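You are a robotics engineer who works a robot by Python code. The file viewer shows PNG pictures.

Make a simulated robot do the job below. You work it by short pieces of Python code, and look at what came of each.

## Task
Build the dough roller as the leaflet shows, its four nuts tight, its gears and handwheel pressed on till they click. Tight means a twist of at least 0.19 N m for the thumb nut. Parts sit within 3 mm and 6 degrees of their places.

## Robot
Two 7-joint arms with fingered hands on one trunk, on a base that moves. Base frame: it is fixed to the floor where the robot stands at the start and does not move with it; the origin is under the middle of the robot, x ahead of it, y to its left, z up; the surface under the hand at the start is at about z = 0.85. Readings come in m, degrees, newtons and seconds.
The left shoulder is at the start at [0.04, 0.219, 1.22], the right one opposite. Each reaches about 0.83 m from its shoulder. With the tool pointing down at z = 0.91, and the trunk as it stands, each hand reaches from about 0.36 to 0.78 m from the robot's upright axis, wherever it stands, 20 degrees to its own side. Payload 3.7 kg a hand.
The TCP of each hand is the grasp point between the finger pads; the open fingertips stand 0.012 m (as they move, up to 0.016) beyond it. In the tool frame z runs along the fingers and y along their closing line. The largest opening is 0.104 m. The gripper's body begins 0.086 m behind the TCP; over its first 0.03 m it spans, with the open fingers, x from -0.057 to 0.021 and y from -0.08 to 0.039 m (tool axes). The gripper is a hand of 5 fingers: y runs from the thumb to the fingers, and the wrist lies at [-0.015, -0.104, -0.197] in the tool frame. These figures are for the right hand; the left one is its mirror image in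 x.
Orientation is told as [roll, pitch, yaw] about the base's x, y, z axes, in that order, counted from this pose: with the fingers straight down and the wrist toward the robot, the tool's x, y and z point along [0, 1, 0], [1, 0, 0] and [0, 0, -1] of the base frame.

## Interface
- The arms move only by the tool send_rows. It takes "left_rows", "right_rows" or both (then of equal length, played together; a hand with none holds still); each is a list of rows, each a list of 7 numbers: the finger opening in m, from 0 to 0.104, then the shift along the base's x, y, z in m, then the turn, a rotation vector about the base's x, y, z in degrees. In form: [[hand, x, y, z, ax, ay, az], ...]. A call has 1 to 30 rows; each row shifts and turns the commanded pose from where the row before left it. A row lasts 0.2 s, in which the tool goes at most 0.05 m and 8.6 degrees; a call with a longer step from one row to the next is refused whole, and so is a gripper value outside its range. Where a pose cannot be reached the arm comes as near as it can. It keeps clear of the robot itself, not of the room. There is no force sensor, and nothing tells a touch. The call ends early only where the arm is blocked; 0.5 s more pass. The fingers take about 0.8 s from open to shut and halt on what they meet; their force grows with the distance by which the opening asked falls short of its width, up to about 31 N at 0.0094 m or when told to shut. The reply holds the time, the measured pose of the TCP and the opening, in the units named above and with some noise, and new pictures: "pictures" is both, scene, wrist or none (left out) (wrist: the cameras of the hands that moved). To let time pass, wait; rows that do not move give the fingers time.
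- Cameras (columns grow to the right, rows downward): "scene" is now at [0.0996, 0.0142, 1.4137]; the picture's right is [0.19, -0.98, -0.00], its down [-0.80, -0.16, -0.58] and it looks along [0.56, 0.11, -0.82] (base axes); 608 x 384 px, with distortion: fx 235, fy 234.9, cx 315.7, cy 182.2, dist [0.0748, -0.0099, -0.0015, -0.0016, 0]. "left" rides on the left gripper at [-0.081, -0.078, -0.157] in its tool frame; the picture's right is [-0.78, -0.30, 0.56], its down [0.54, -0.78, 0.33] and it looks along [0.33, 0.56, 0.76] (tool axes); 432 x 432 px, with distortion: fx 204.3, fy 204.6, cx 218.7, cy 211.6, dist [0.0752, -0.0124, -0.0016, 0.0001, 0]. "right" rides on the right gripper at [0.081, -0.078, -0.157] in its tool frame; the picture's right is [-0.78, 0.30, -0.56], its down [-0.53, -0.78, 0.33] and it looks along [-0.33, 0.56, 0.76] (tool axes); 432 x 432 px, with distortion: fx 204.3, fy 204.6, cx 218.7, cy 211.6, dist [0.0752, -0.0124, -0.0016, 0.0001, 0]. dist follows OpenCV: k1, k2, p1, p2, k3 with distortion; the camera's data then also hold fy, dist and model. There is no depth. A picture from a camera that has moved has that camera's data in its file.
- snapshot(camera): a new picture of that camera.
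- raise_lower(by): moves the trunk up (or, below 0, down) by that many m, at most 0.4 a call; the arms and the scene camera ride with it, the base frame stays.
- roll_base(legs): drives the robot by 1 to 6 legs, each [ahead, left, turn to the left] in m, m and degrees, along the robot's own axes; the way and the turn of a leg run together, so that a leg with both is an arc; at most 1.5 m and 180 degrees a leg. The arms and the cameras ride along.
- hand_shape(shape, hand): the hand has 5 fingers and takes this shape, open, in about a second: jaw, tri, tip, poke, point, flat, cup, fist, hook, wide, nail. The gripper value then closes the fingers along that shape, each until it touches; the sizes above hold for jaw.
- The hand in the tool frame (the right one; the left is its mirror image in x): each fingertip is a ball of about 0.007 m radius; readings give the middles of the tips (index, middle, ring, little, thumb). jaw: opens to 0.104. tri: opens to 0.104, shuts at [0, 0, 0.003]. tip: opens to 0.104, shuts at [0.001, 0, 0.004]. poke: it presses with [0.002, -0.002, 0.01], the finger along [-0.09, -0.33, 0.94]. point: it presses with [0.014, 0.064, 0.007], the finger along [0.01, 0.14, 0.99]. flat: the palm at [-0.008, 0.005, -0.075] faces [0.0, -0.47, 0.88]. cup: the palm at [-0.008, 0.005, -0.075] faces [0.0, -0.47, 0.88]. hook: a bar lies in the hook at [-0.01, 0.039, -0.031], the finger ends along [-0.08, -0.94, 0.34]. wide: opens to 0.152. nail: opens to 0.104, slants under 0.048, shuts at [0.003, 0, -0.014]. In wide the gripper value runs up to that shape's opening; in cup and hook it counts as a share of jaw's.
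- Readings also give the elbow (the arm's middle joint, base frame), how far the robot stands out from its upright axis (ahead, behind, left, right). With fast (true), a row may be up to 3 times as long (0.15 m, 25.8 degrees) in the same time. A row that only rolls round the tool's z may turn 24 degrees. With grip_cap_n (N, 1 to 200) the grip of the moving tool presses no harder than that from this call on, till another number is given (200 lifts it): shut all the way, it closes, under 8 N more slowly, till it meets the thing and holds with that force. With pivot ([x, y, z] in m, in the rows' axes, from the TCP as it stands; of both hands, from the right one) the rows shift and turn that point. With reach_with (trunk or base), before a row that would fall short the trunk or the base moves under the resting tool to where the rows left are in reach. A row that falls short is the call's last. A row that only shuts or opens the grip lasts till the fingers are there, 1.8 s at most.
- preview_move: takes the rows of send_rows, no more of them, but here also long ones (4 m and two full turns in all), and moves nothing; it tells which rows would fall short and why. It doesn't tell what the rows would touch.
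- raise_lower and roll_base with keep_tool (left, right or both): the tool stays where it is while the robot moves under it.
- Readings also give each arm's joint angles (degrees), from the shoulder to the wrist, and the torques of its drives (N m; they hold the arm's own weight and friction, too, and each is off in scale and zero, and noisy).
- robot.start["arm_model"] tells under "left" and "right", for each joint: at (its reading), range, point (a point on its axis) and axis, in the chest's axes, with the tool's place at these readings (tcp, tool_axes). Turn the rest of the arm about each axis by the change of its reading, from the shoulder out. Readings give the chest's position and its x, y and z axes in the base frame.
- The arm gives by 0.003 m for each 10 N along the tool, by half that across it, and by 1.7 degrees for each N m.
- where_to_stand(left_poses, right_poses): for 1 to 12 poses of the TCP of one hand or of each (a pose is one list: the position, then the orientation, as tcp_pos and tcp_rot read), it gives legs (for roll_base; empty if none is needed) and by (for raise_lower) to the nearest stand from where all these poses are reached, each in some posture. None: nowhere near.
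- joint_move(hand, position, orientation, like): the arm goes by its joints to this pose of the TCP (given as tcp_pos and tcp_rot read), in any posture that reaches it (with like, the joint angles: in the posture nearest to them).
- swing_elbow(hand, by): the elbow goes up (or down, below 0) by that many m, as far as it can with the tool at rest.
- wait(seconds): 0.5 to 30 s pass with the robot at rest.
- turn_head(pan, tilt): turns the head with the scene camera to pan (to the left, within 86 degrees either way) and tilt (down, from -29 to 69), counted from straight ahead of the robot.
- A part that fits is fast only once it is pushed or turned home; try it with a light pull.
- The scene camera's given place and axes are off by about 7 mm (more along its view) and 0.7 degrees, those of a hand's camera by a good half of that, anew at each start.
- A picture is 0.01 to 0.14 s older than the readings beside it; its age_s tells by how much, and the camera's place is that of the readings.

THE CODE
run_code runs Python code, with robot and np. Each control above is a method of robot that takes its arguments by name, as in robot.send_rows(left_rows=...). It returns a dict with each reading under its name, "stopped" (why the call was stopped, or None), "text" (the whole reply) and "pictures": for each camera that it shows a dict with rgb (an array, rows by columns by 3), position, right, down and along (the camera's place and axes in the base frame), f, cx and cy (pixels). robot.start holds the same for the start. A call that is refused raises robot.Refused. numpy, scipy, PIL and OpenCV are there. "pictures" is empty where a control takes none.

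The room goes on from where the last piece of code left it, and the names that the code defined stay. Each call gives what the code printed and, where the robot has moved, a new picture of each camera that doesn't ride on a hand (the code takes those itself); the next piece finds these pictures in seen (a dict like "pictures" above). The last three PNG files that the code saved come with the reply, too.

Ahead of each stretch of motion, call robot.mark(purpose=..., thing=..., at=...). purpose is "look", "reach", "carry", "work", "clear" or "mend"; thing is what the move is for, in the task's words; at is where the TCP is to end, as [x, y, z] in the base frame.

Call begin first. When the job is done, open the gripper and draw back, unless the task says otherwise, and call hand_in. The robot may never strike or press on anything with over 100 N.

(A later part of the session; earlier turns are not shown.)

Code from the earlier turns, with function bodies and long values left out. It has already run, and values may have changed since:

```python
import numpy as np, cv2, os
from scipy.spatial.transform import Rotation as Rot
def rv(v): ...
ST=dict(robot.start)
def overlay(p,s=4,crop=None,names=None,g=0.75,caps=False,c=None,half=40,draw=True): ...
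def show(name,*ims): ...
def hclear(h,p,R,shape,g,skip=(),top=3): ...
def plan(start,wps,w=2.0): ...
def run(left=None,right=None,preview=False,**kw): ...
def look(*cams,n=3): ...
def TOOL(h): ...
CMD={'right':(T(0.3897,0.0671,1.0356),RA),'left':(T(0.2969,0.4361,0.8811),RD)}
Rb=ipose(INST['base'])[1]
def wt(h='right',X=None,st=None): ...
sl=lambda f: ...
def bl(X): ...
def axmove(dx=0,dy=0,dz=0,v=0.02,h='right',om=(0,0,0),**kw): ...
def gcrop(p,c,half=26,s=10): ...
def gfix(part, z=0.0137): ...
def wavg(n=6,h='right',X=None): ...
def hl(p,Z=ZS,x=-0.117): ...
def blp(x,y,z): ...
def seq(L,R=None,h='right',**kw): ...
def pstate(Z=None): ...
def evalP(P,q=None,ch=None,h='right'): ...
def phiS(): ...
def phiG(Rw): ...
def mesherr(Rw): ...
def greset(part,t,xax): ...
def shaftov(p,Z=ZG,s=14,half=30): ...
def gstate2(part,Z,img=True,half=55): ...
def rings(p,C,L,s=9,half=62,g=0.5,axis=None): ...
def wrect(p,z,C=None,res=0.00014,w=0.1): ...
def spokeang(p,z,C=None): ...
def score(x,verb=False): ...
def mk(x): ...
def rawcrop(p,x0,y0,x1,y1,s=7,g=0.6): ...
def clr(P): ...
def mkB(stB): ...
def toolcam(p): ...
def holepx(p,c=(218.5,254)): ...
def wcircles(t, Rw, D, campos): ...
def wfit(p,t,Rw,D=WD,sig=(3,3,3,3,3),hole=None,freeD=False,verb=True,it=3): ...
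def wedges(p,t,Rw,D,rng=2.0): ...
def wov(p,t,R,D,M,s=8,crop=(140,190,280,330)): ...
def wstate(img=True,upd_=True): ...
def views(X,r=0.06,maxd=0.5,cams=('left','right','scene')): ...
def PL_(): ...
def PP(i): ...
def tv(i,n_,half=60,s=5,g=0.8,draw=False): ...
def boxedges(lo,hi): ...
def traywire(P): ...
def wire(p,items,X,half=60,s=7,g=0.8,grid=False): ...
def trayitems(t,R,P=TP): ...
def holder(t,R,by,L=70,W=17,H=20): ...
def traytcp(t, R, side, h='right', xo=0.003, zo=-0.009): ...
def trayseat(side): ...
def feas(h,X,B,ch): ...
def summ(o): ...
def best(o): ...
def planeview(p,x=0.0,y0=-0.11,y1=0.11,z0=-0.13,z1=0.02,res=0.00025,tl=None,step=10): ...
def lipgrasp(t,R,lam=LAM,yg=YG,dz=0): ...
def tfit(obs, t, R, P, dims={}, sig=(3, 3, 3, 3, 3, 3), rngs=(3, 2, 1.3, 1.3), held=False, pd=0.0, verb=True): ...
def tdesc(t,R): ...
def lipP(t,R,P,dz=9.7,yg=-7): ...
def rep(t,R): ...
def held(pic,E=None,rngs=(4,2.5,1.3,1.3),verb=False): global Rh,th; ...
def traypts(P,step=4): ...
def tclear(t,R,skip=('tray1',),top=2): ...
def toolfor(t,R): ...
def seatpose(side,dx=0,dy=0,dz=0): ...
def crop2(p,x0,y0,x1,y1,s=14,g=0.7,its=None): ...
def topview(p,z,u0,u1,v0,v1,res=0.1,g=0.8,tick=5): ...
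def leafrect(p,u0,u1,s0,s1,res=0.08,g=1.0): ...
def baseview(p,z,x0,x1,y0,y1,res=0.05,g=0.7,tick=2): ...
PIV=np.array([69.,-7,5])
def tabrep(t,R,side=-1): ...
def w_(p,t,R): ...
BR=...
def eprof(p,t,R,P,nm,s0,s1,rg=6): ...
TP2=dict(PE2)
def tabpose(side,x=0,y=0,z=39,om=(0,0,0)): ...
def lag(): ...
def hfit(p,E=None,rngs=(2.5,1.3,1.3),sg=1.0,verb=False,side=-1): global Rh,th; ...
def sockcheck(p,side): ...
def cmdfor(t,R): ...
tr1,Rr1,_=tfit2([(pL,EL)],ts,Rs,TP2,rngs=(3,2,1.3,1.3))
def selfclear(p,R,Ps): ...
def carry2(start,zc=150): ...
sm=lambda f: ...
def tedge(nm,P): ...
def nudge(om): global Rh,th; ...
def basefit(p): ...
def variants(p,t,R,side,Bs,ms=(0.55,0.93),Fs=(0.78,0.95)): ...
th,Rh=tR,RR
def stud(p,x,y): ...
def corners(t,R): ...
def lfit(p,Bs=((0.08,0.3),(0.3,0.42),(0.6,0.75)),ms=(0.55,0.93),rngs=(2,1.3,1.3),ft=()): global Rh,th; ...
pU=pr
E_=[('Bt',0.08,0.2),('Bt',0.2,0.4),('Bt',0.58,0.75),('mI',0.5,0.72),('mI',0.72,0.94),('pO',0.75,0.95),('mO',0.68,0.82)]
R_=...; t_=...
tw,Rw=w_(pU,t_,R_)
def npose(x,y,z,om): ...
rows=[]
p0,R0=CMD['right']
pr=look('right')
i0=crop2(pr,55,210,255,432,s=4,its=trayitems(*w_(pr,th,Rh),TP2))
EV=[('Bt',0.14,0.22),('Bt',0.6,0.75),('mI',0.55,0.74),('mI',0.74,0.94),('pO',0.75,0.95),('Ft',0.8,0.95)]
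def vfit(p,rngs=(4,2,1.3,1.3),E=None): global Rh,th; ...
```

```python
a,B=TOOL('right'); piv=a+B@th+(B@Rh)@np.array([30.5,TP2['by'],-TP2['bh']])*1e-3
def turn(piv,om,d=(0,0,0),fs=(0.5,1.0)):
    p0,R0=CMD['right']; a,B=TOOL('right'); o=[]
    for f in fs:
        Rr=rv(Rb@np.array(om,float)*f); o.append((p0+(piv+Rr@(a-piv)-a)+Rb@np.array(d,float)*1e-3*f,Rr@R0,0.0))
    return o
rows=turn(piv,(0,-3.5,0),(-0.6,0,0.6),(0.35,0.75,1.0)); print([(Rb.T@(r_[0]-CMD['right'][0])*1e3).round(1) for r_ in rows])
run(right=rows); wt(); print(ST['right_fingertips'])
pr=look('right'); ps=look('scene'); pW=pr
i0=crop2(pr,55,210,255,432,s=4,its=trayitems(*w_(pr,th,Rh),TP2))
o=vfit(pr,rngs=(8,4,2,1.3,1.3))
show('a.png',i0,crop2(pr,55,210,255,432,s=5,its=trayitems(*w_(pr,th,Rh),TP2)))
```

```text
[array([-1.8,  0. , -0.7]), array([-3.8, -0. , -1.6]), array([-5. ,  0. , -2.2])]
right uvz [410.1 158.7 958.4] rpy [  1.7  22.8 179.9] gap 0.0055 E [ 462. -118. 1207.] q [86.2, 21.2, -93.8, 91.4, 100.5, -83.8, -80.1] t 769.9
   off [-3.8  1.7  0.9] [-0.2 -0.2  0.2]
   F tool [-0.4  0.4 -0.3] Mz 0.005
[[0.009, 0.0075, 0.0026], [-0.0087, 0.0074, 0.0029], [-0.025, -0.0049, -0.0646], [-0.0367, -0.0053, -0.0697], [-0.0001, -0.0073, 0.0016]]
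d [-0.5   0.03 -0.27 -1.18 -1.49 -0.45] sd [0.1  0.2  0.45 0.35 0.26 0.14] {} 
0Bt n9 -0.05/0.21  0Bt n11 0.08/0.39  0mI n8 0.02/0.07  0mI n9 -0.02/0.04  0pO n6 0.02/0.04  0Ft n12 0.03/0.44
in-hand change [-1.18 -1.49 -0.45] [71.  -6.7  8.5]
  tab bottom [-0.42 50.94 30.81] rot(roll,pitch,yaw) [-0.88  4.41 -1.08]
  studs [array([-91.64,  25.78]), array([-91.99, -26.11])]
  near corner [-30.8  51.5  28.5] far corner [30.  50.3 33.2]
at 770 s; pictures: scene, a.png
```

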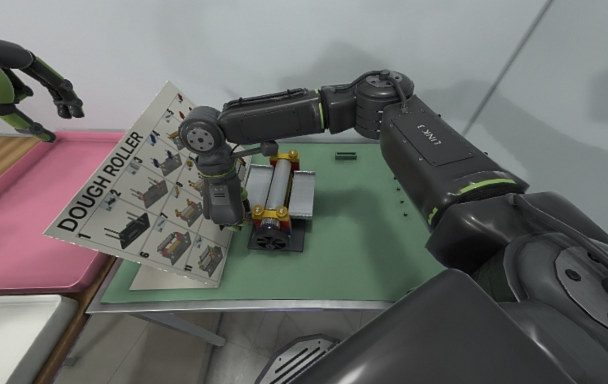

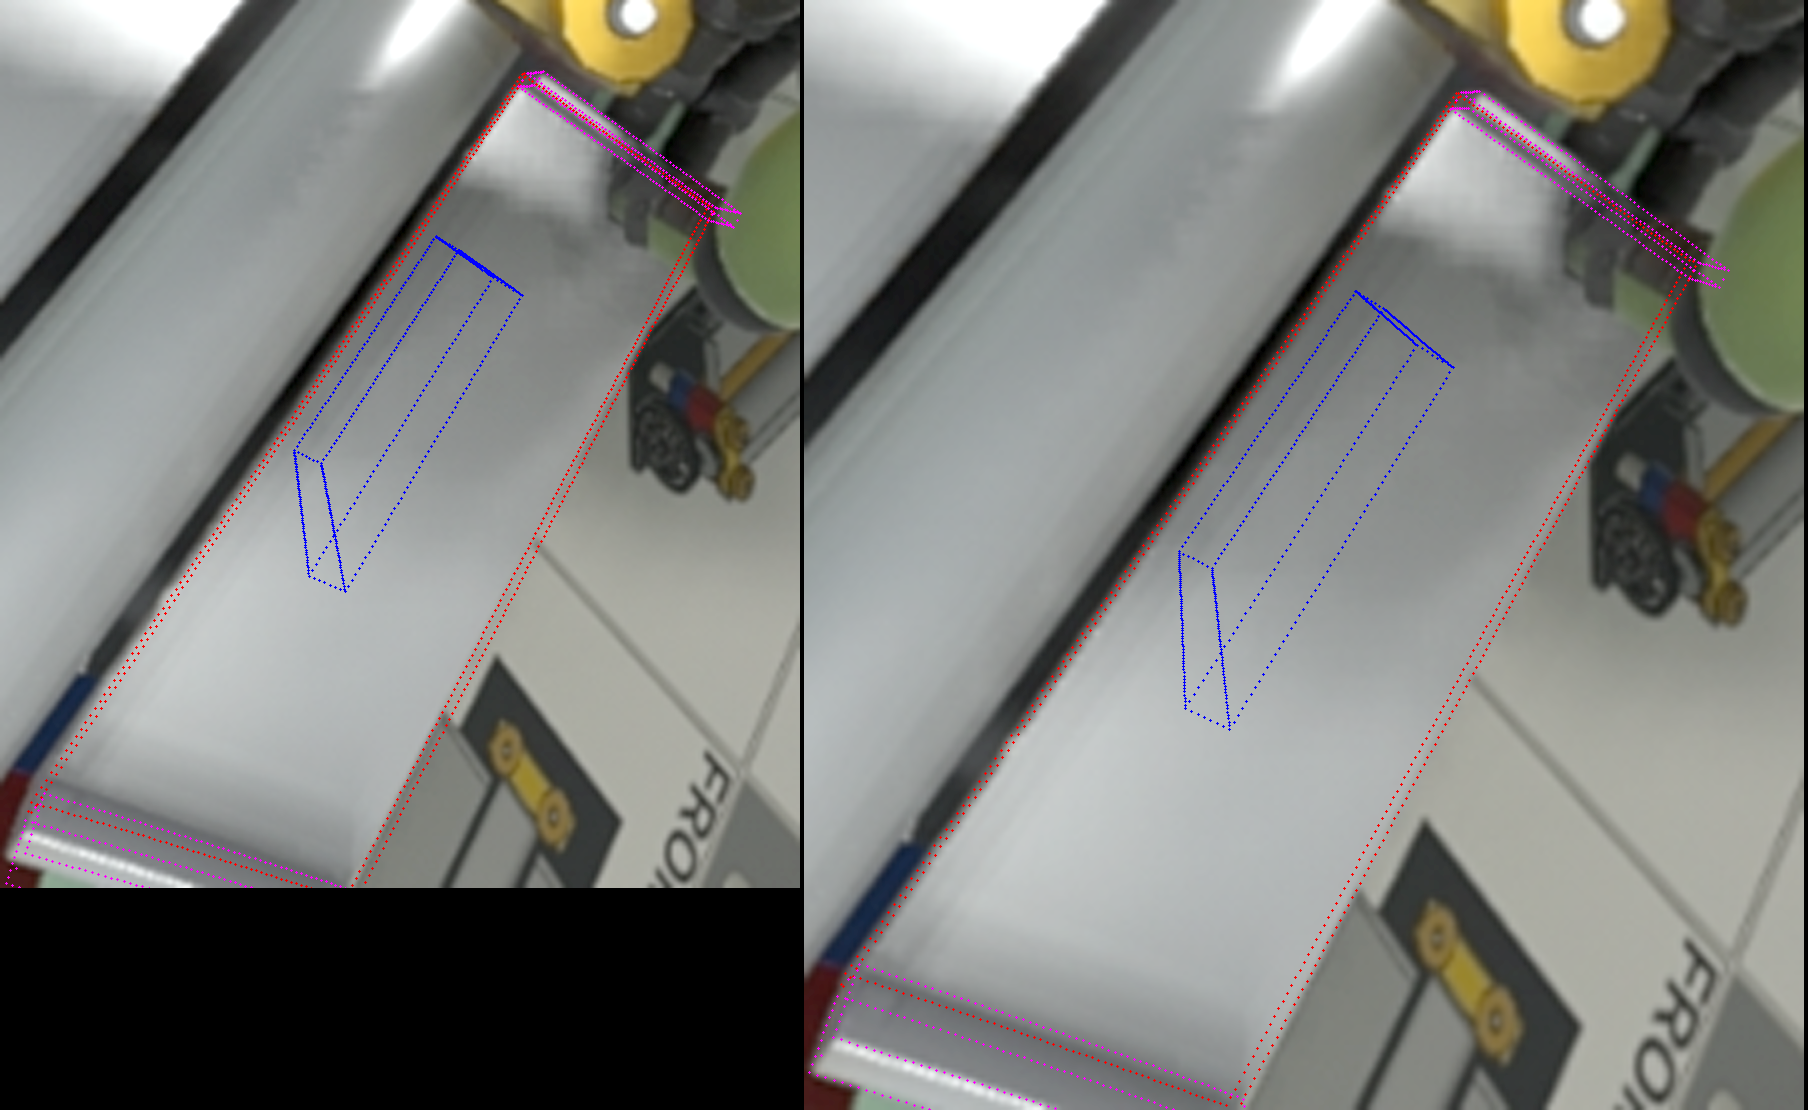

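```python
a,B=TOOL('right'); piv=a+B@th+(B@Rh)@np.array([30.5,TP2['by'],-TP2['bh']])*1e-3
rows=[]
for om,d in (((0,0,0.6),(0,0,1.4)),((0,0,1.7),(0,0.2,1.8)),((0,0.6,1.8),(0,0.2,0.8)),((0,1.6,1.7),(0,0.2,-0.4)),((0,2.6,1.5),(0,0.2,-1.8)),((0,3.2,1.4),(0,0.2,-3.0))):
    rows+=turn(piv,om,d,(1.0,))
print([(Rb.T@(r_[0]-CMD['right'][0])*1e3).round(1) for r_ in rows])
run(right=rows); wt(); print(ST['right_fingertips'])
pr=look('right'); pX=pr
i0=crop2(pr,55,210,255,432,s=4,its=trayitems(*w_(pr,th,Rh),TP2))
o=vfit(pr,rngs=(8,4,2,1.3,1.3))
show('a.png',i0,crop2(pr,55,210,255,432,s=5,its=trayitems(*w_(pr,th,Rh),TP2)))
```

```text
[array([-0.1, -0.5,  1.4]), array([-0.3, -1.2,  1.8]), array([ 0.4, -1.2,  1.3]), array([ 1.7, -1.1,  0.9]), array([ 3. , -1. ,  0.2]), array([ 3.8, -0.9, -0.5])]
right uvz [414.6 156.7 958.2] rpy [   1.6   19.4 -178.9] gap 0.0056 E [ 461. -117. 1205.] q [85.2, 21.9, -92.4, 88.9, 103.1, -85.1, -84.7] t 771.4
   off [-3.1  0.9  1.2] [-0.4 -0.1  0.1]
   F tool [ 0.2 -0.4 -1. ] Mz -0.000
[[0.0084, 0.0083, 0.0034], [-0.0087, 0.0074, 0.0029], [-0.025, -0.0049, -0.0646], [-0.0367, -0.0053, -0.0697], [-0.0001, -0.0073, 0.0016]]
d [ 0.94  0.3  -0.21 -3.74  0.54  0.62] sd [0.12 0.18 0.45 0.41 0.27 0.13] {} 
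0Bt n5 -0.04/0.08  0Bt n5 0.31/0.69  0mI n8 0.01/0.05  0mI n9 -0.01/0.07  0pO n6 -0.00/0.20  0Ft n12 -0.04/0.28
in-hand change [-3.74  0.54  0.62] [70.  -7.3  8.7]
  tab bottom [ 0.28 56.51 25.64] rot(roll,pitch,yaw) [-4.57  1.6   0.87]
  studs [array([-90.56,  25.96]), array([-90.79, -25.6 ])]
  near corner [-30.2  56.1  24.8] far corner [30.8 56.9 26.5]
at 771 s; pictures: scene, a.png
```

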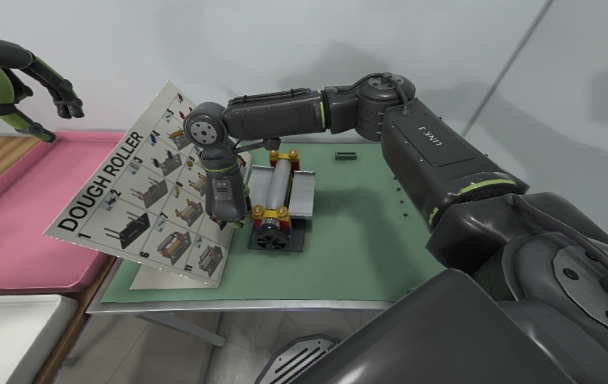

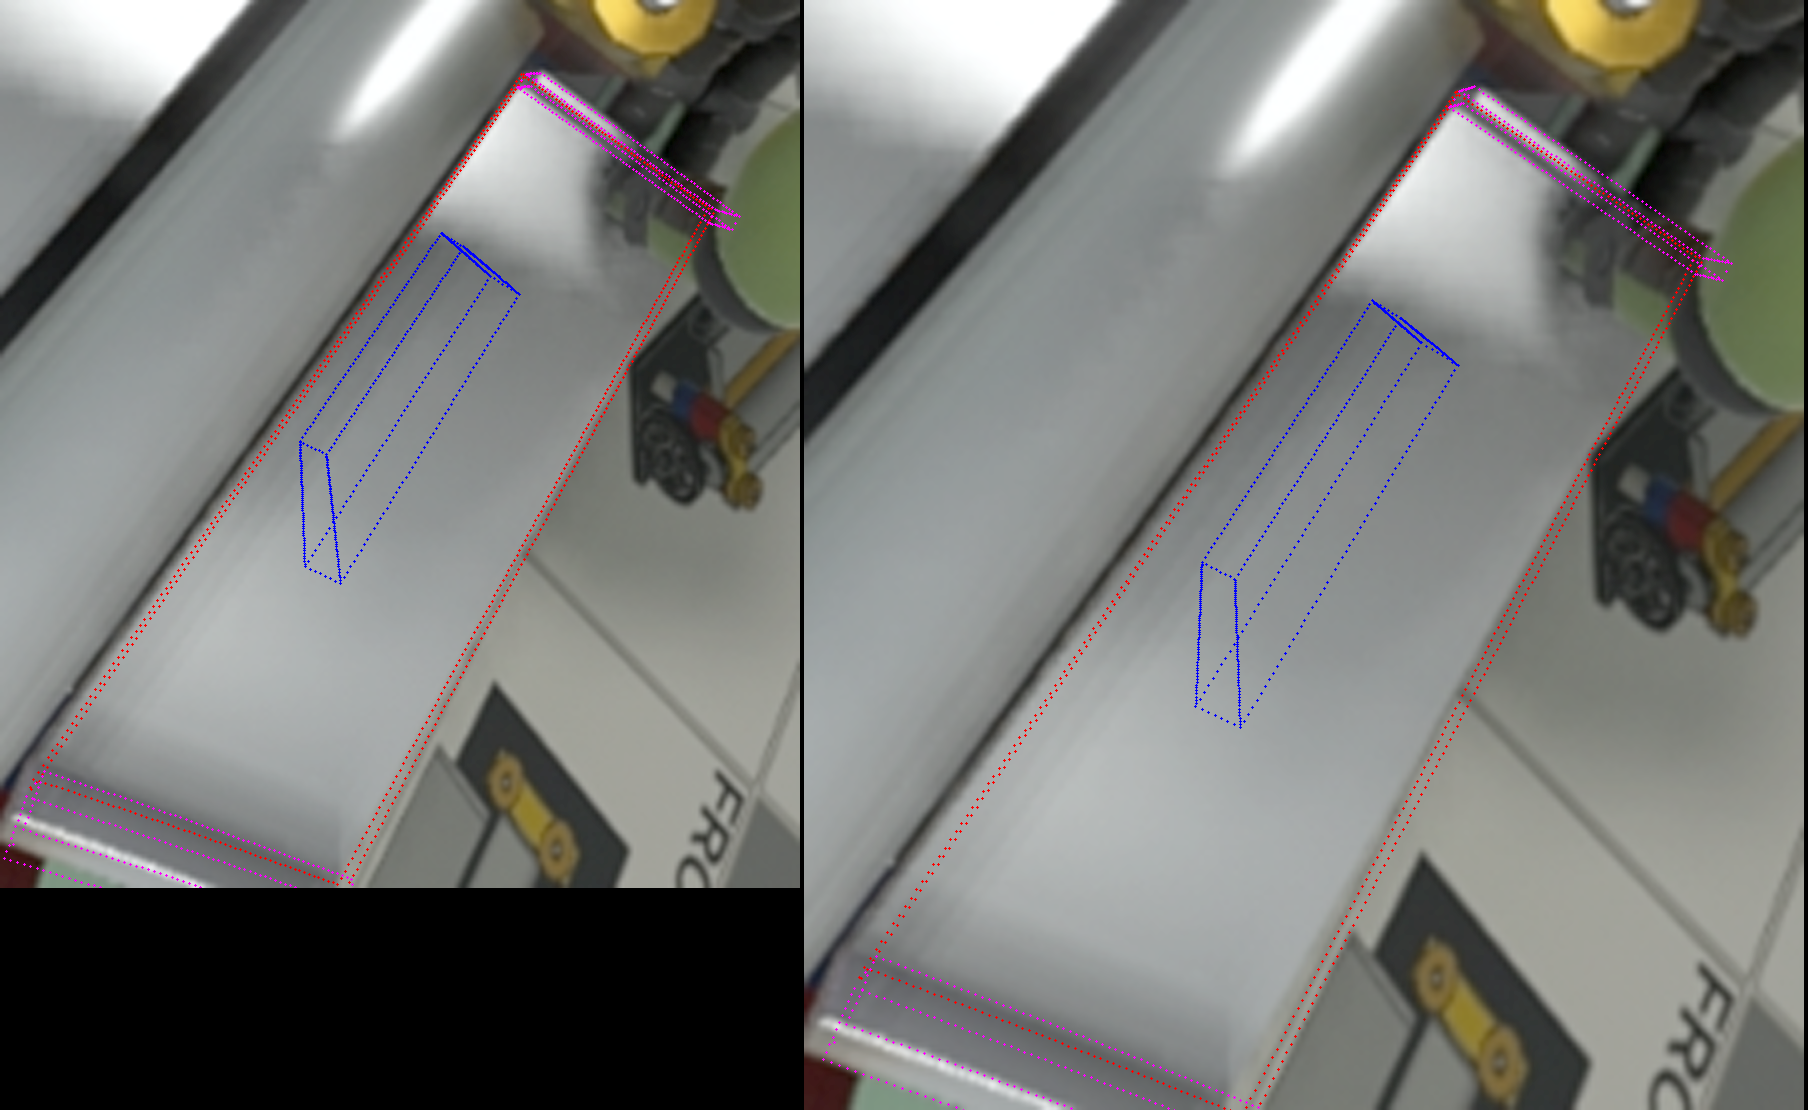

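```python
nudge((2.5,-0.5,-2.0))
BR['Fb']=(0,-1,0); BR['BtC']=(0,1,0); CHR=('mO',)
EX=[('Fb',0.05,0.3),('Fb',0.3,0.6),('Bt',0.62,0.75),('mI',0.5,0.74),('mI',0.74,0.94),('mO',0.55,0.8),('pO',0.75,0.95),('Ft',0.8,0.95)]
o=vfit(pX,rngs=(3,2,1.3,1.3),E=EX)
ps=look('scene'); its=trayitems(*w_(pX,th,Rh),TP2)
show('a.png',crop2(pX,45,210,255,432,s=5,its=its),wire(ps,its,blp(0,52,60),half=40,s=11))
```

```text
d [-0.87 -0.4  -0.1   0.21 -0.16  0.56] sd [0.11 0.15 0.39 0.41 0.24 0.1 ] {} 
0Fb n32 -0.19/0.48  0Fb n32 0.14/0.12  0Bt n10 0.04/0.55  0mI n10 0.11/0.09  0mI n9 -0.05/0.07  0mO n7 -0.13/0.33  0pO n6 -0.01/0.06  0Ft n12 -0.07/0.10
in-hand change [ 0.21 -0.16  0.56] [71.  -6.7  8.8]
  tab bottom [ 0.01 51.75 25.01] rot(roll,pitch,yaw) [-1.88  0.88 -0.59]
  studs [array([-90.56,  25.96]), array([-90.79, -25.6 ])]
  near corner [-30.5  52.1  24.6] far corner [30.5 51.4 25.5]
at 771 s; pictures: a.png
```

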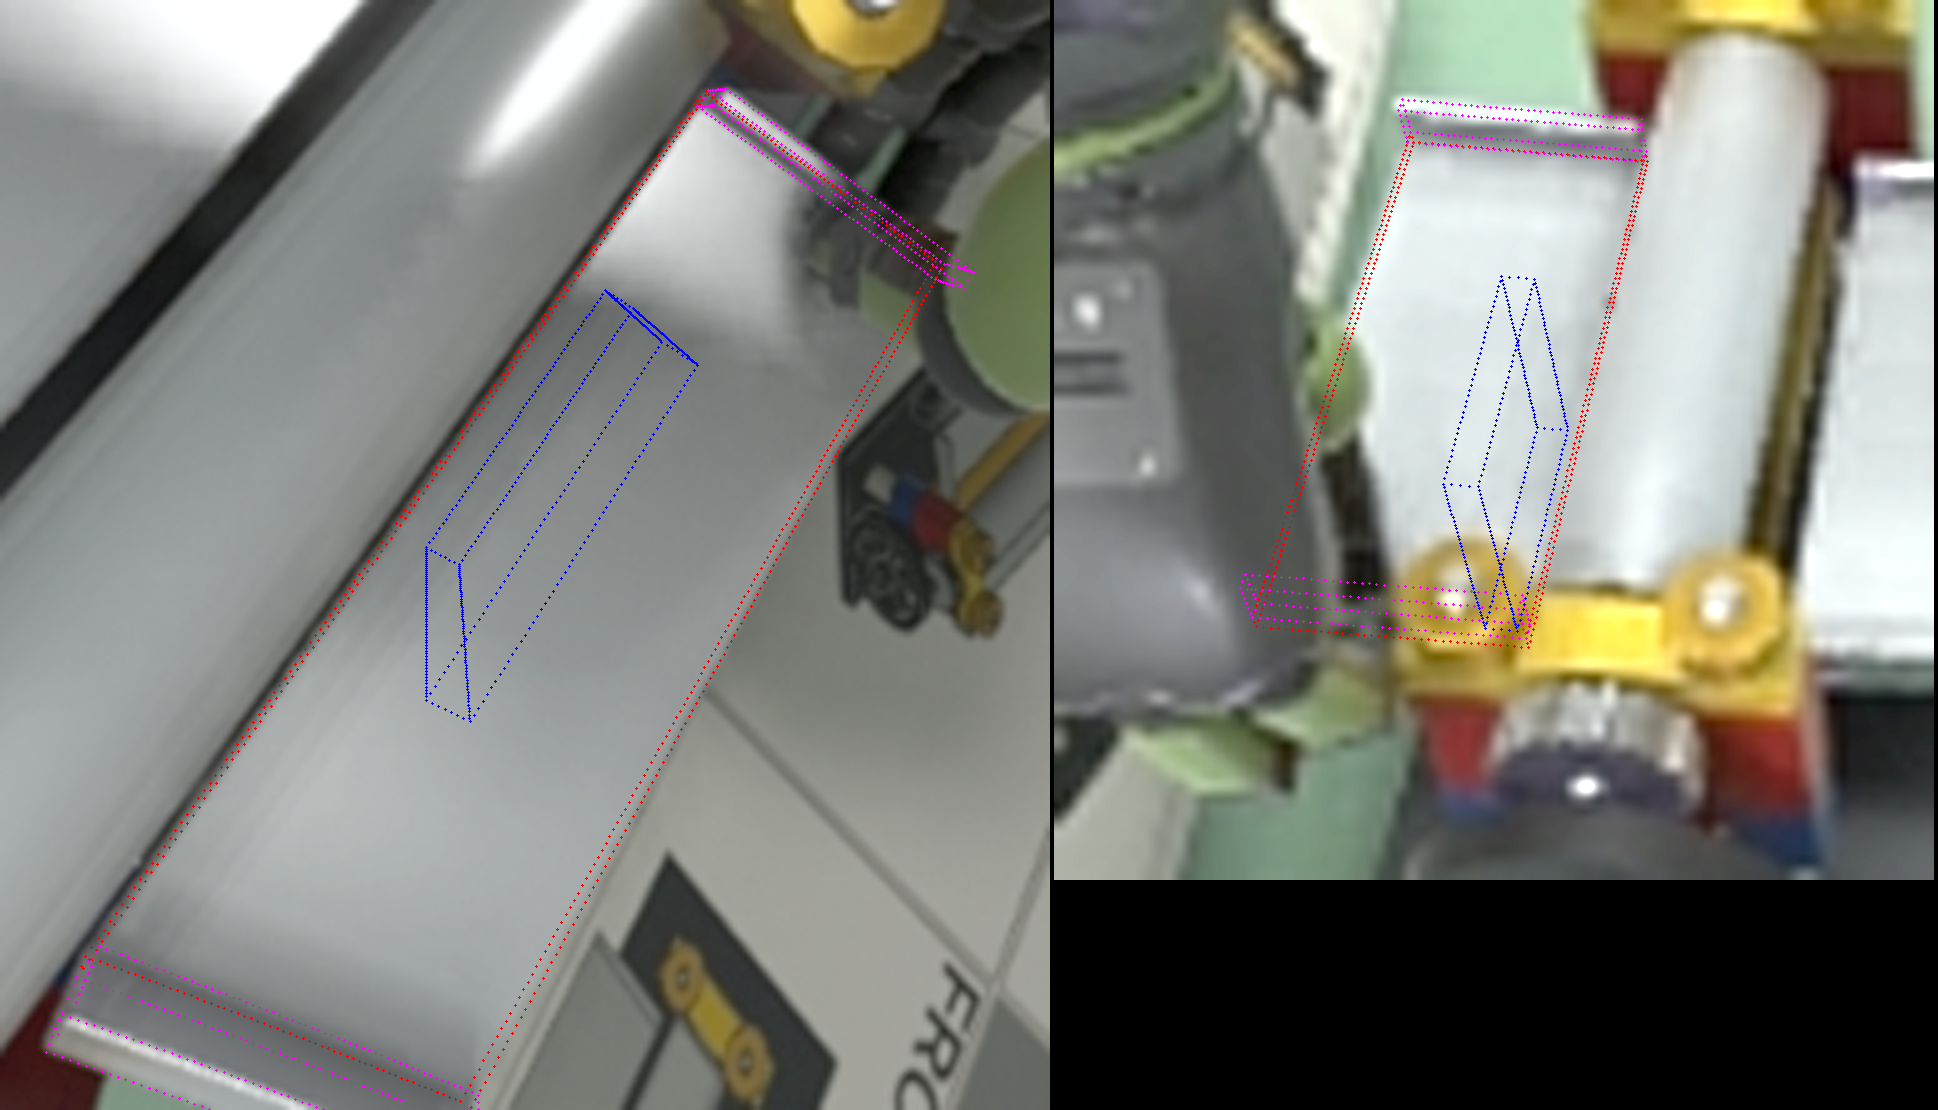

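```python
axmove(1.0,2.0,-12.6,v=0.004); wt(); print(ST['right_fingertips'])
pr=look('right'); pY=pr
i0=crop2(pr,45,210,255,432,s=4,its=trayitems(*w_(pr,th,Rh),TP2))
EY=[('Bt',0.25,0.4),('Bt',0.62,0.75),('mI',0.5,0.74),('mI',0.74,0.94),('mO',0.55,0.8),('pO',0.75,0.95),('mEF',0.1,0.7)]
a,B=TOOL('right'); print((bl(a)*1e3).round(1)); tabrep(a+B@th,B@Rh,1)
ps=look('scene'); its=trayitems(*tabpose(1,0.8,-0.3,12.8),TP2)
show('a.png',i0,crop2(pr,45,210,255,432,s=4,its=its)); show('b.png',wire(ps,its,blp(0,20,60),half=45,s=11))
```

```text
right uvz [415.2 158.4 946. ] rpy [   1.5   19.4 -178.8] gap 0.0055 E [ 459. -113. 1198.] q [83.9, 21.2, -92.9, 87.6, 102.1, -84.4, -85.5] t 773.0
   off [-3.6  0.7  1.6] [-0.3 -0.   0.2]
   F tool [ 0.1 -1.7  3. ] Mz 0.051
[[0.0071, 0.008, 0.0023], [-0.009, 0.0063, 0.0022], [-0.025, -0.0049, -0.0646], [-0.0367, -0.0053, -0.0697], [-0.0001, -0.0073, 0.0016]]
[-71.9  64.6  88.1]
  tab bottom [ 0.06 54.19 12.78] rot(roll,pitch,yaw) [-1.95  0.86 -0.7 ]
at 773 s; pictures: scene, a.png, b.png
```

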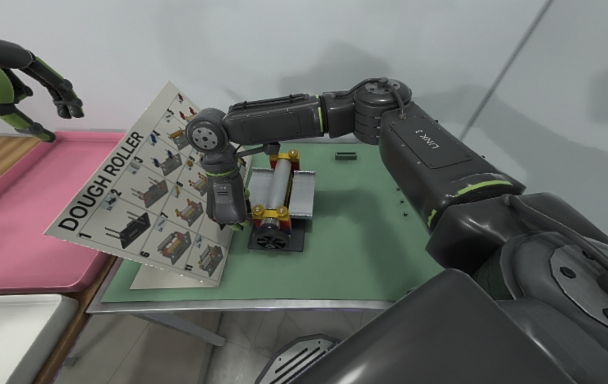

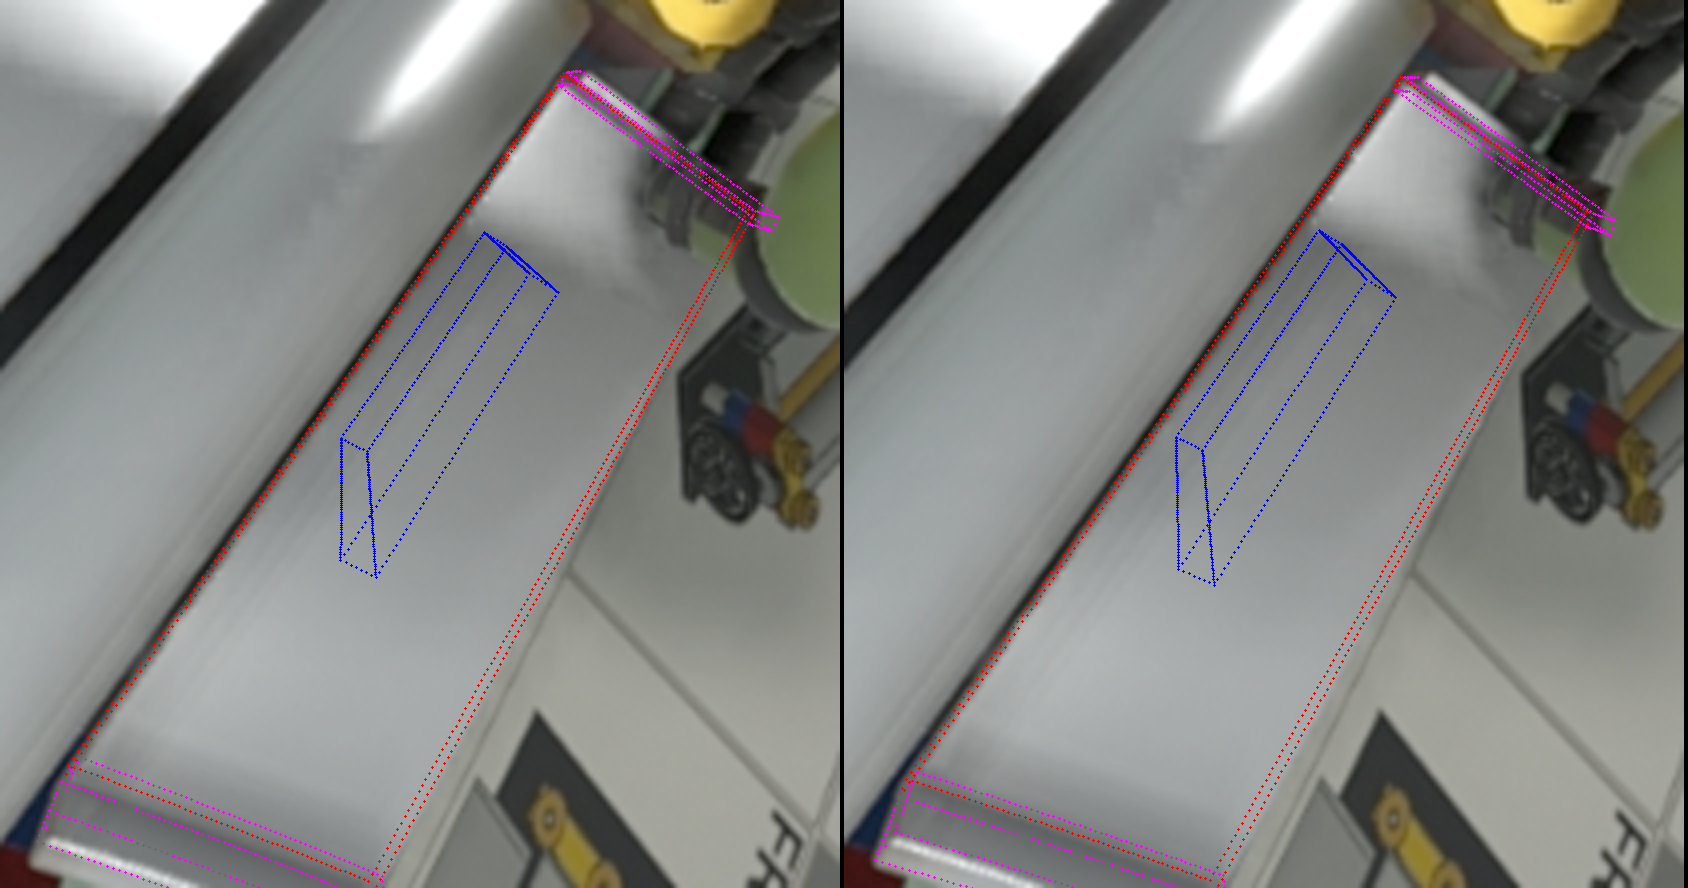

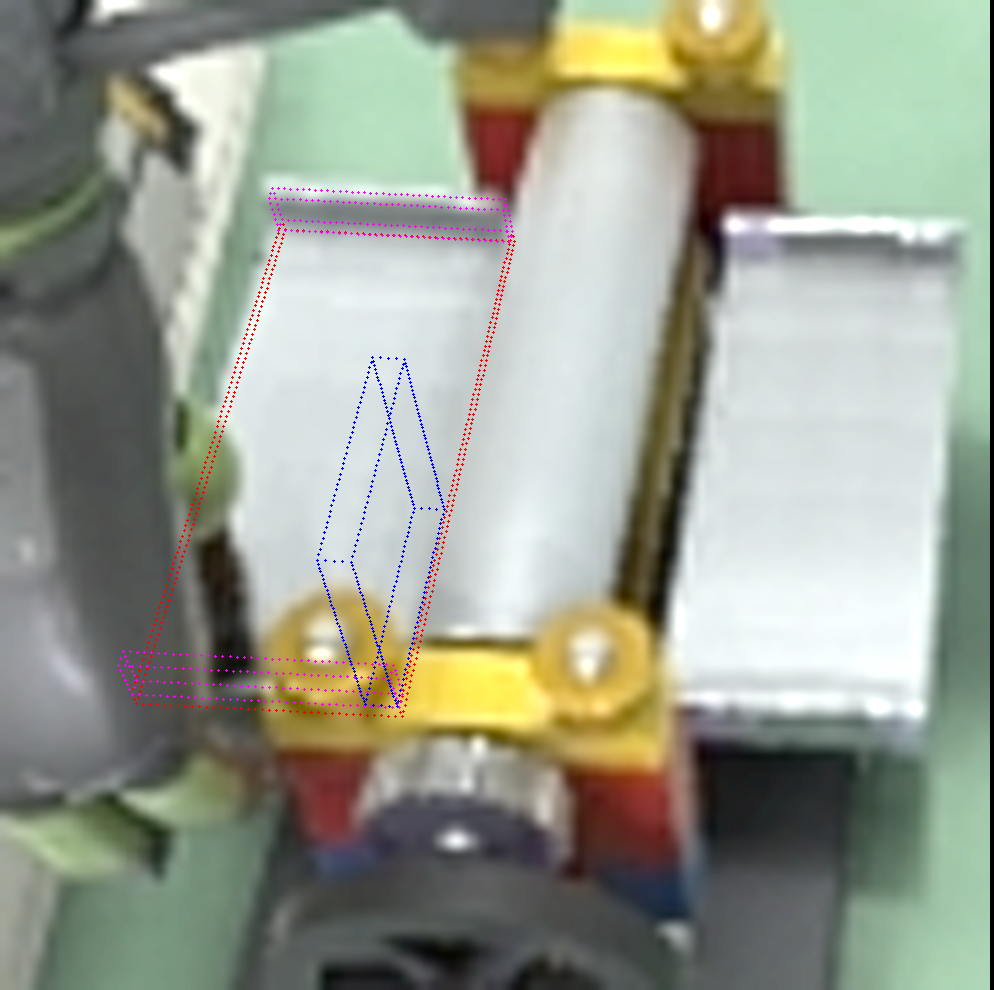

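```python
p0,R0=CMD['right']
pe=p0+Rb@np.array([0.0,0.012,0.075])
robot.mark(purpose='clear',thing='second tray',at=[float(x) for x in pe])
pu=p0+np.array([0,0,0.0008])
rows=[(pu,R0,0.010),(pu,R0,0.016),(pu,R0,0.016)]+plan((pu,R0,0.016),[dict(p=p0+Rb@np.array([0,0.003,0.024]),R=R0,g=0.016,v=0.008),dict(p=pe,R=R0,g=0.016,v=0.018)])
dl=lag()[0]; cl=[hclear('right',p_+dl,R_,'tri',g_,skip=('tray1','tray2'),top=1)[0] for p_,R_,g_ in rows]; print(cl); assert min(c_[0] for c_ in cl)>4
run(right=rows); wt()
pr=look('right'); ps=look('scene'); pZ=pr
its=trayitems(*tabpose(1,0.5,0,12.8),TP2)+trayitems(*tabpose(-1,0,0,12.8),TP2)
show('r.png',crop2(pr,0,110,260,400,s=5,its=its)); show('s.png',wire(ps,its,blp(0,0,60),half=50,s=10))
```

```text
[(6.2, 'red1', 'ix2'), (6.4, 'red1', 'ix2'), (6.4, 'red1', 'ix2'), (6.6, 'red1', 'ix2'), (7.4, 'red1', 'ix2'), (8.4, 'cap2', 'ix2'), (9.6, 'cap2', 'ix2'), (12.9, 'cap2', 'ix2'), (18.1, 'nutC', 'ix2'), (23.5, 'nutC', 'ix2'), (25.9, 'nutC', 'ix2')]
right uvz [ 417.3  170.9 1022. ] rpy [   1.    19.4 -179. ] gap 0.017 E [ 460. -104. 1238.] q [90.5, 19.7, -88.5, 86.1, 107.7, -90.7, -83.9] t 776.3
   off [-2.3  1.2  2.6] [0.2 0.  0.2]
   F tool [0.  0.7 1.6] Mz 0.004
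at 776 s; pictures: scene, r.png, s.png
```

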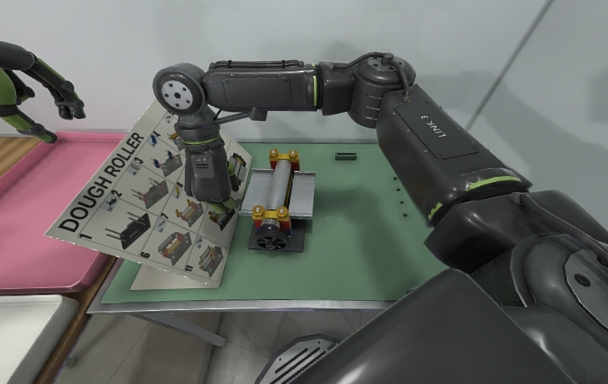

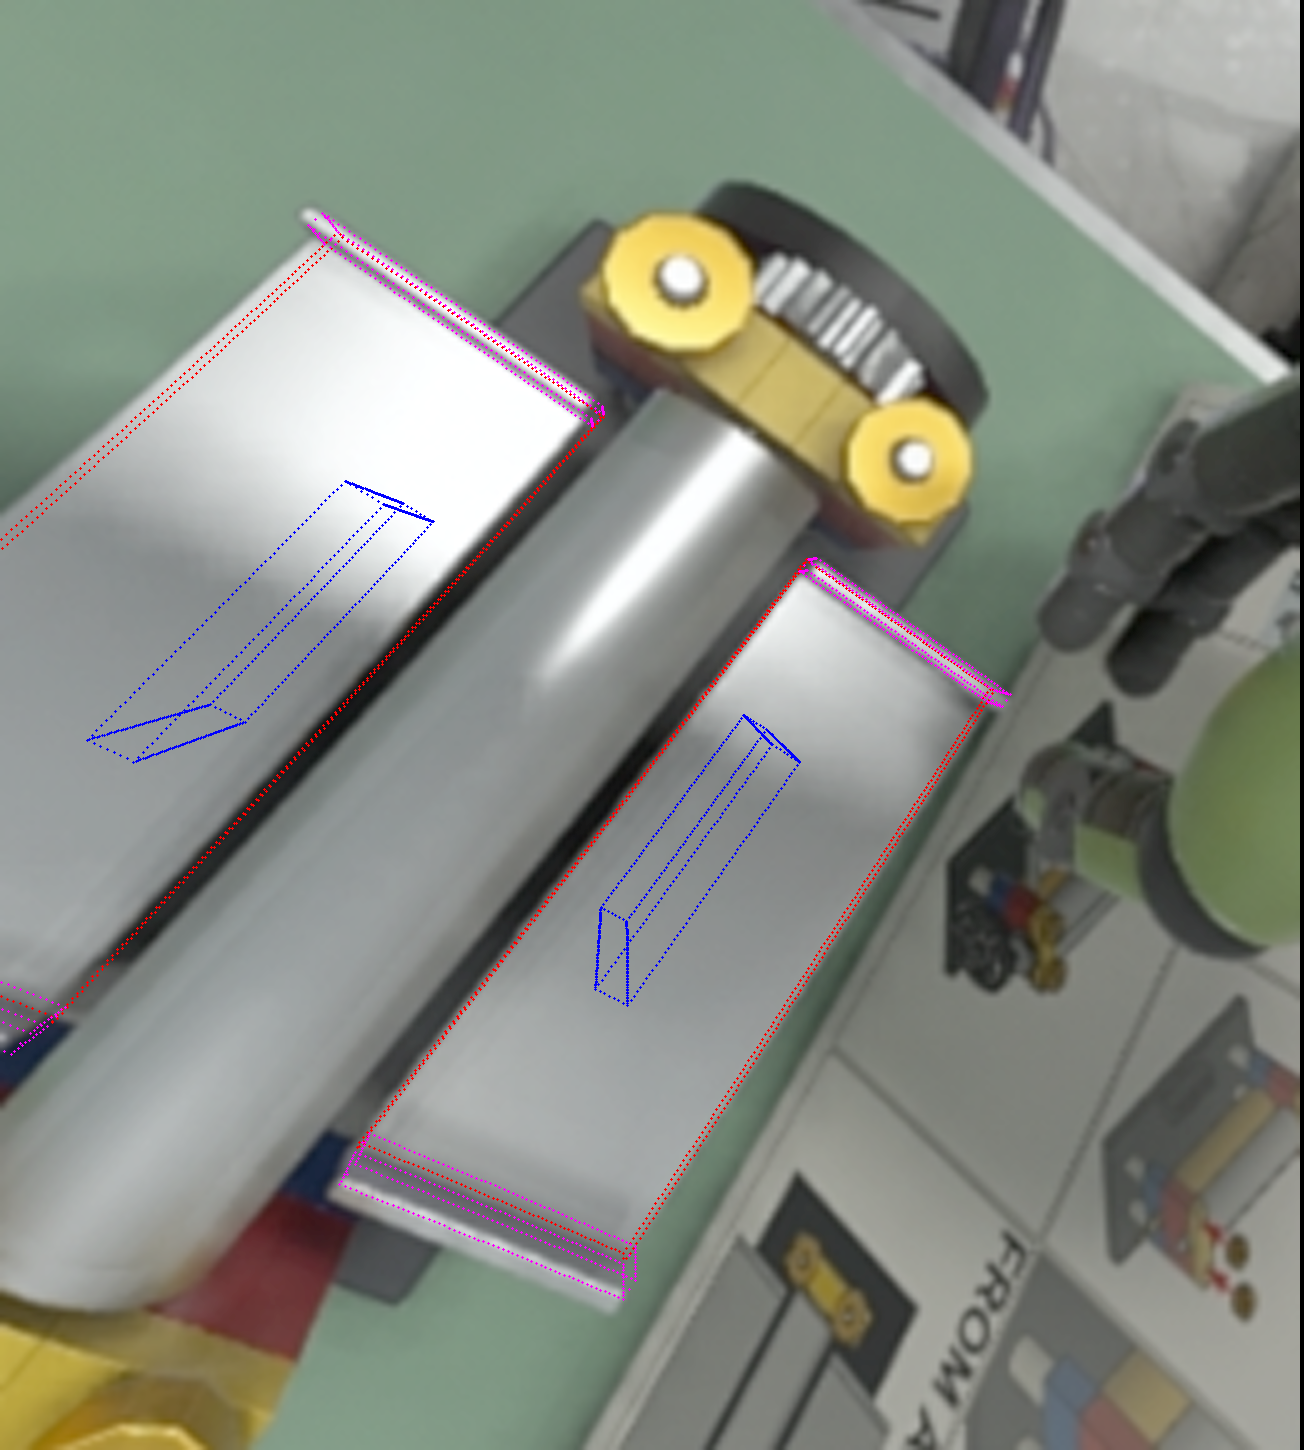

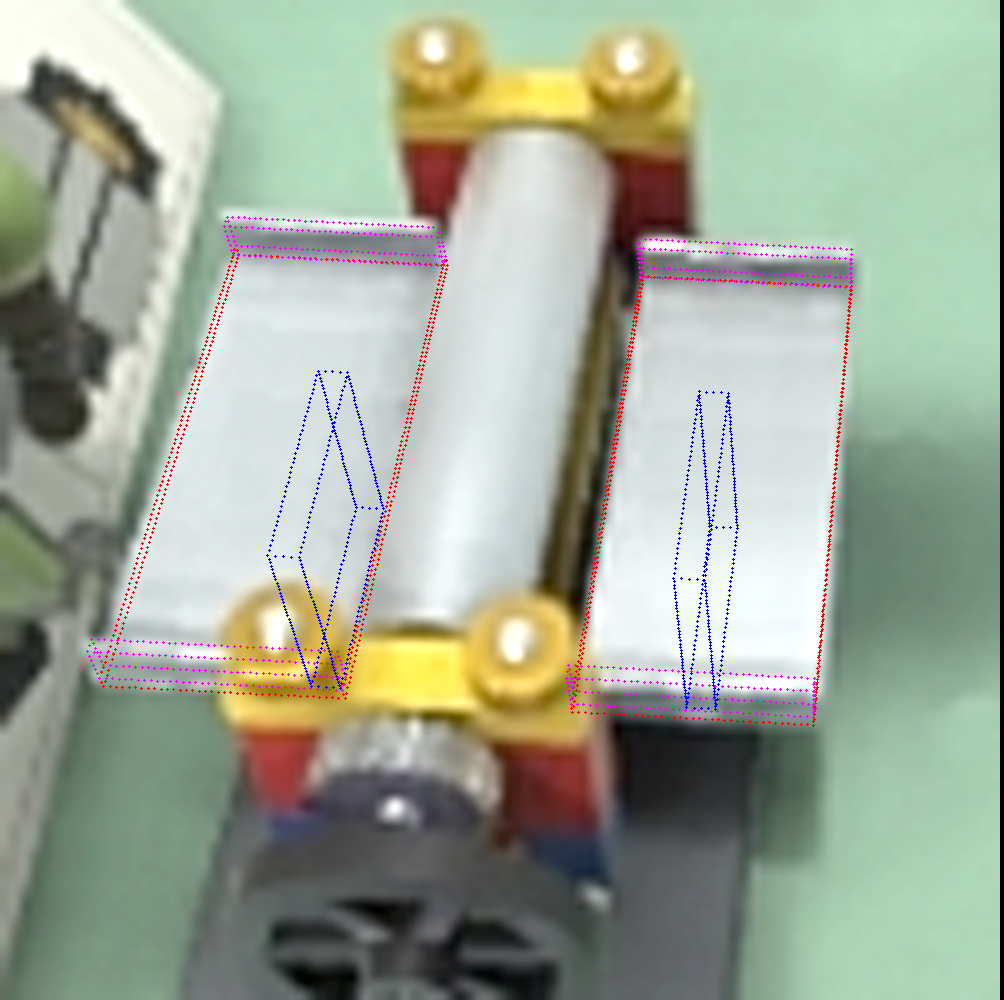

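```python
sZ=ps
print([stud(pZ,-92,y)[0] for y in (26,-26)], pZ['d'], len(pZ['inst']) if hasattr(pZ['inst'],'__len__') else pZ['inst'])
CHR=('mO','Bt')
E2=[('Ft',0.62,0.92),('Fb',0.1,0.5),('Bt',0.06,0.3),('Bt',0.3,0.6),('Bt',0.6,0.92),('mO',0.1,0.6),('mI',0.1,0.5),('mI',0.5,0.92),('pO',0.1,0.5),('pO',0.5,0.92)]
t_,R_,_=tfit2([(pZ,E2)],*tabpose(1,0.5,0,12.8),TP2,rngs=(4,2,1.3,1.3)); tabrep(t_,R_,1); print((bl(t_)*1e3).round(1)); tz2,Rz2=t_,R_
CHR=('Bt',)
E1=[('Ft',0.04,0.3),('Ft',0.3,0.55),('Bt',0.05,0.25),('Bt',0.25,0.45),('mO',0.1,0.5),('mO',0.5,0.92),('mI',0.1,0.9),('mEB',0.2,0.8)]
t_,R_,_=tfit2([(pZ,E1)],tr1,Rr1,TP2,rngs=(4,2,1.3,1.3),sig=(1,2,2,2,0.5,1)); tabrep(t_,R_,-1); print((bl(t_)*1e3).round(1)); tz1,Rz1=t_,R_
its=trayitems(tz1,Rz1,TP2)+trayitems(tz2,Rz2,TP2)
show('r.png',crop2(pZ,0,130,230,400,s=5,its=its),wire(sZ,its,blp(0,0,60),half=42,s=10))
show('o.png',overlay(pZ,5,crop=(0,130,230,432)))
```

```text
[array([-90.88,  25.36]), array([-91.38, -26.62])] [0. 0. 0. 0. 0. 0.] 23
d [-1.15  0.55  3.08  0.04 -0.15 -0.4 ] sd [0.09 0.12 0.44 0.44 0.59 0.14] {} 
0Ft n19 0.05/0.22  0Fb n32 -0.05/0.17  0Bt n19 0.05/0.17  0Bt n21 0.04/0.21  0Bt n14 -0.11/0.26  0mO n15 0.35/0.15  0mI n11 -0.23/0.08  0mI n13 -0.08/0.09  0pO n9 -0.03/0.07  0pO n10 0.03/0.06
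  tab bottom [ 1.44 51.41 15.88] rot(roll,pitch,yaw) [ 0.04 -0.15 -0.4 ]
[ 1.7 56.9 83.1]
d [ 0.04 -0.61 -0.5  -4.2  -1.98  0.7 ] sd [0.18 0.23 1.11 0.99 1.12 0.27] {} 
0Ft n17 -0.04/0.13  0Ft n19 0.09/0.35  0Bt n15 0.03/0.16  0Bt n17 -0.10/0.23  0mO n14 -0.39/0.06  0mO n13 -0.16/0.07  0mI n27 0.60/0.05  0mEB n2 0.10/0.15
  tab bottom [  0.84 -58.09  11.9 ] rot(roll,pitch,yaw) [-3.5  -0.83  0.68]
[ -0.1 -59.4  79.3]
at 776 s; pictures: r.png, o.png
```

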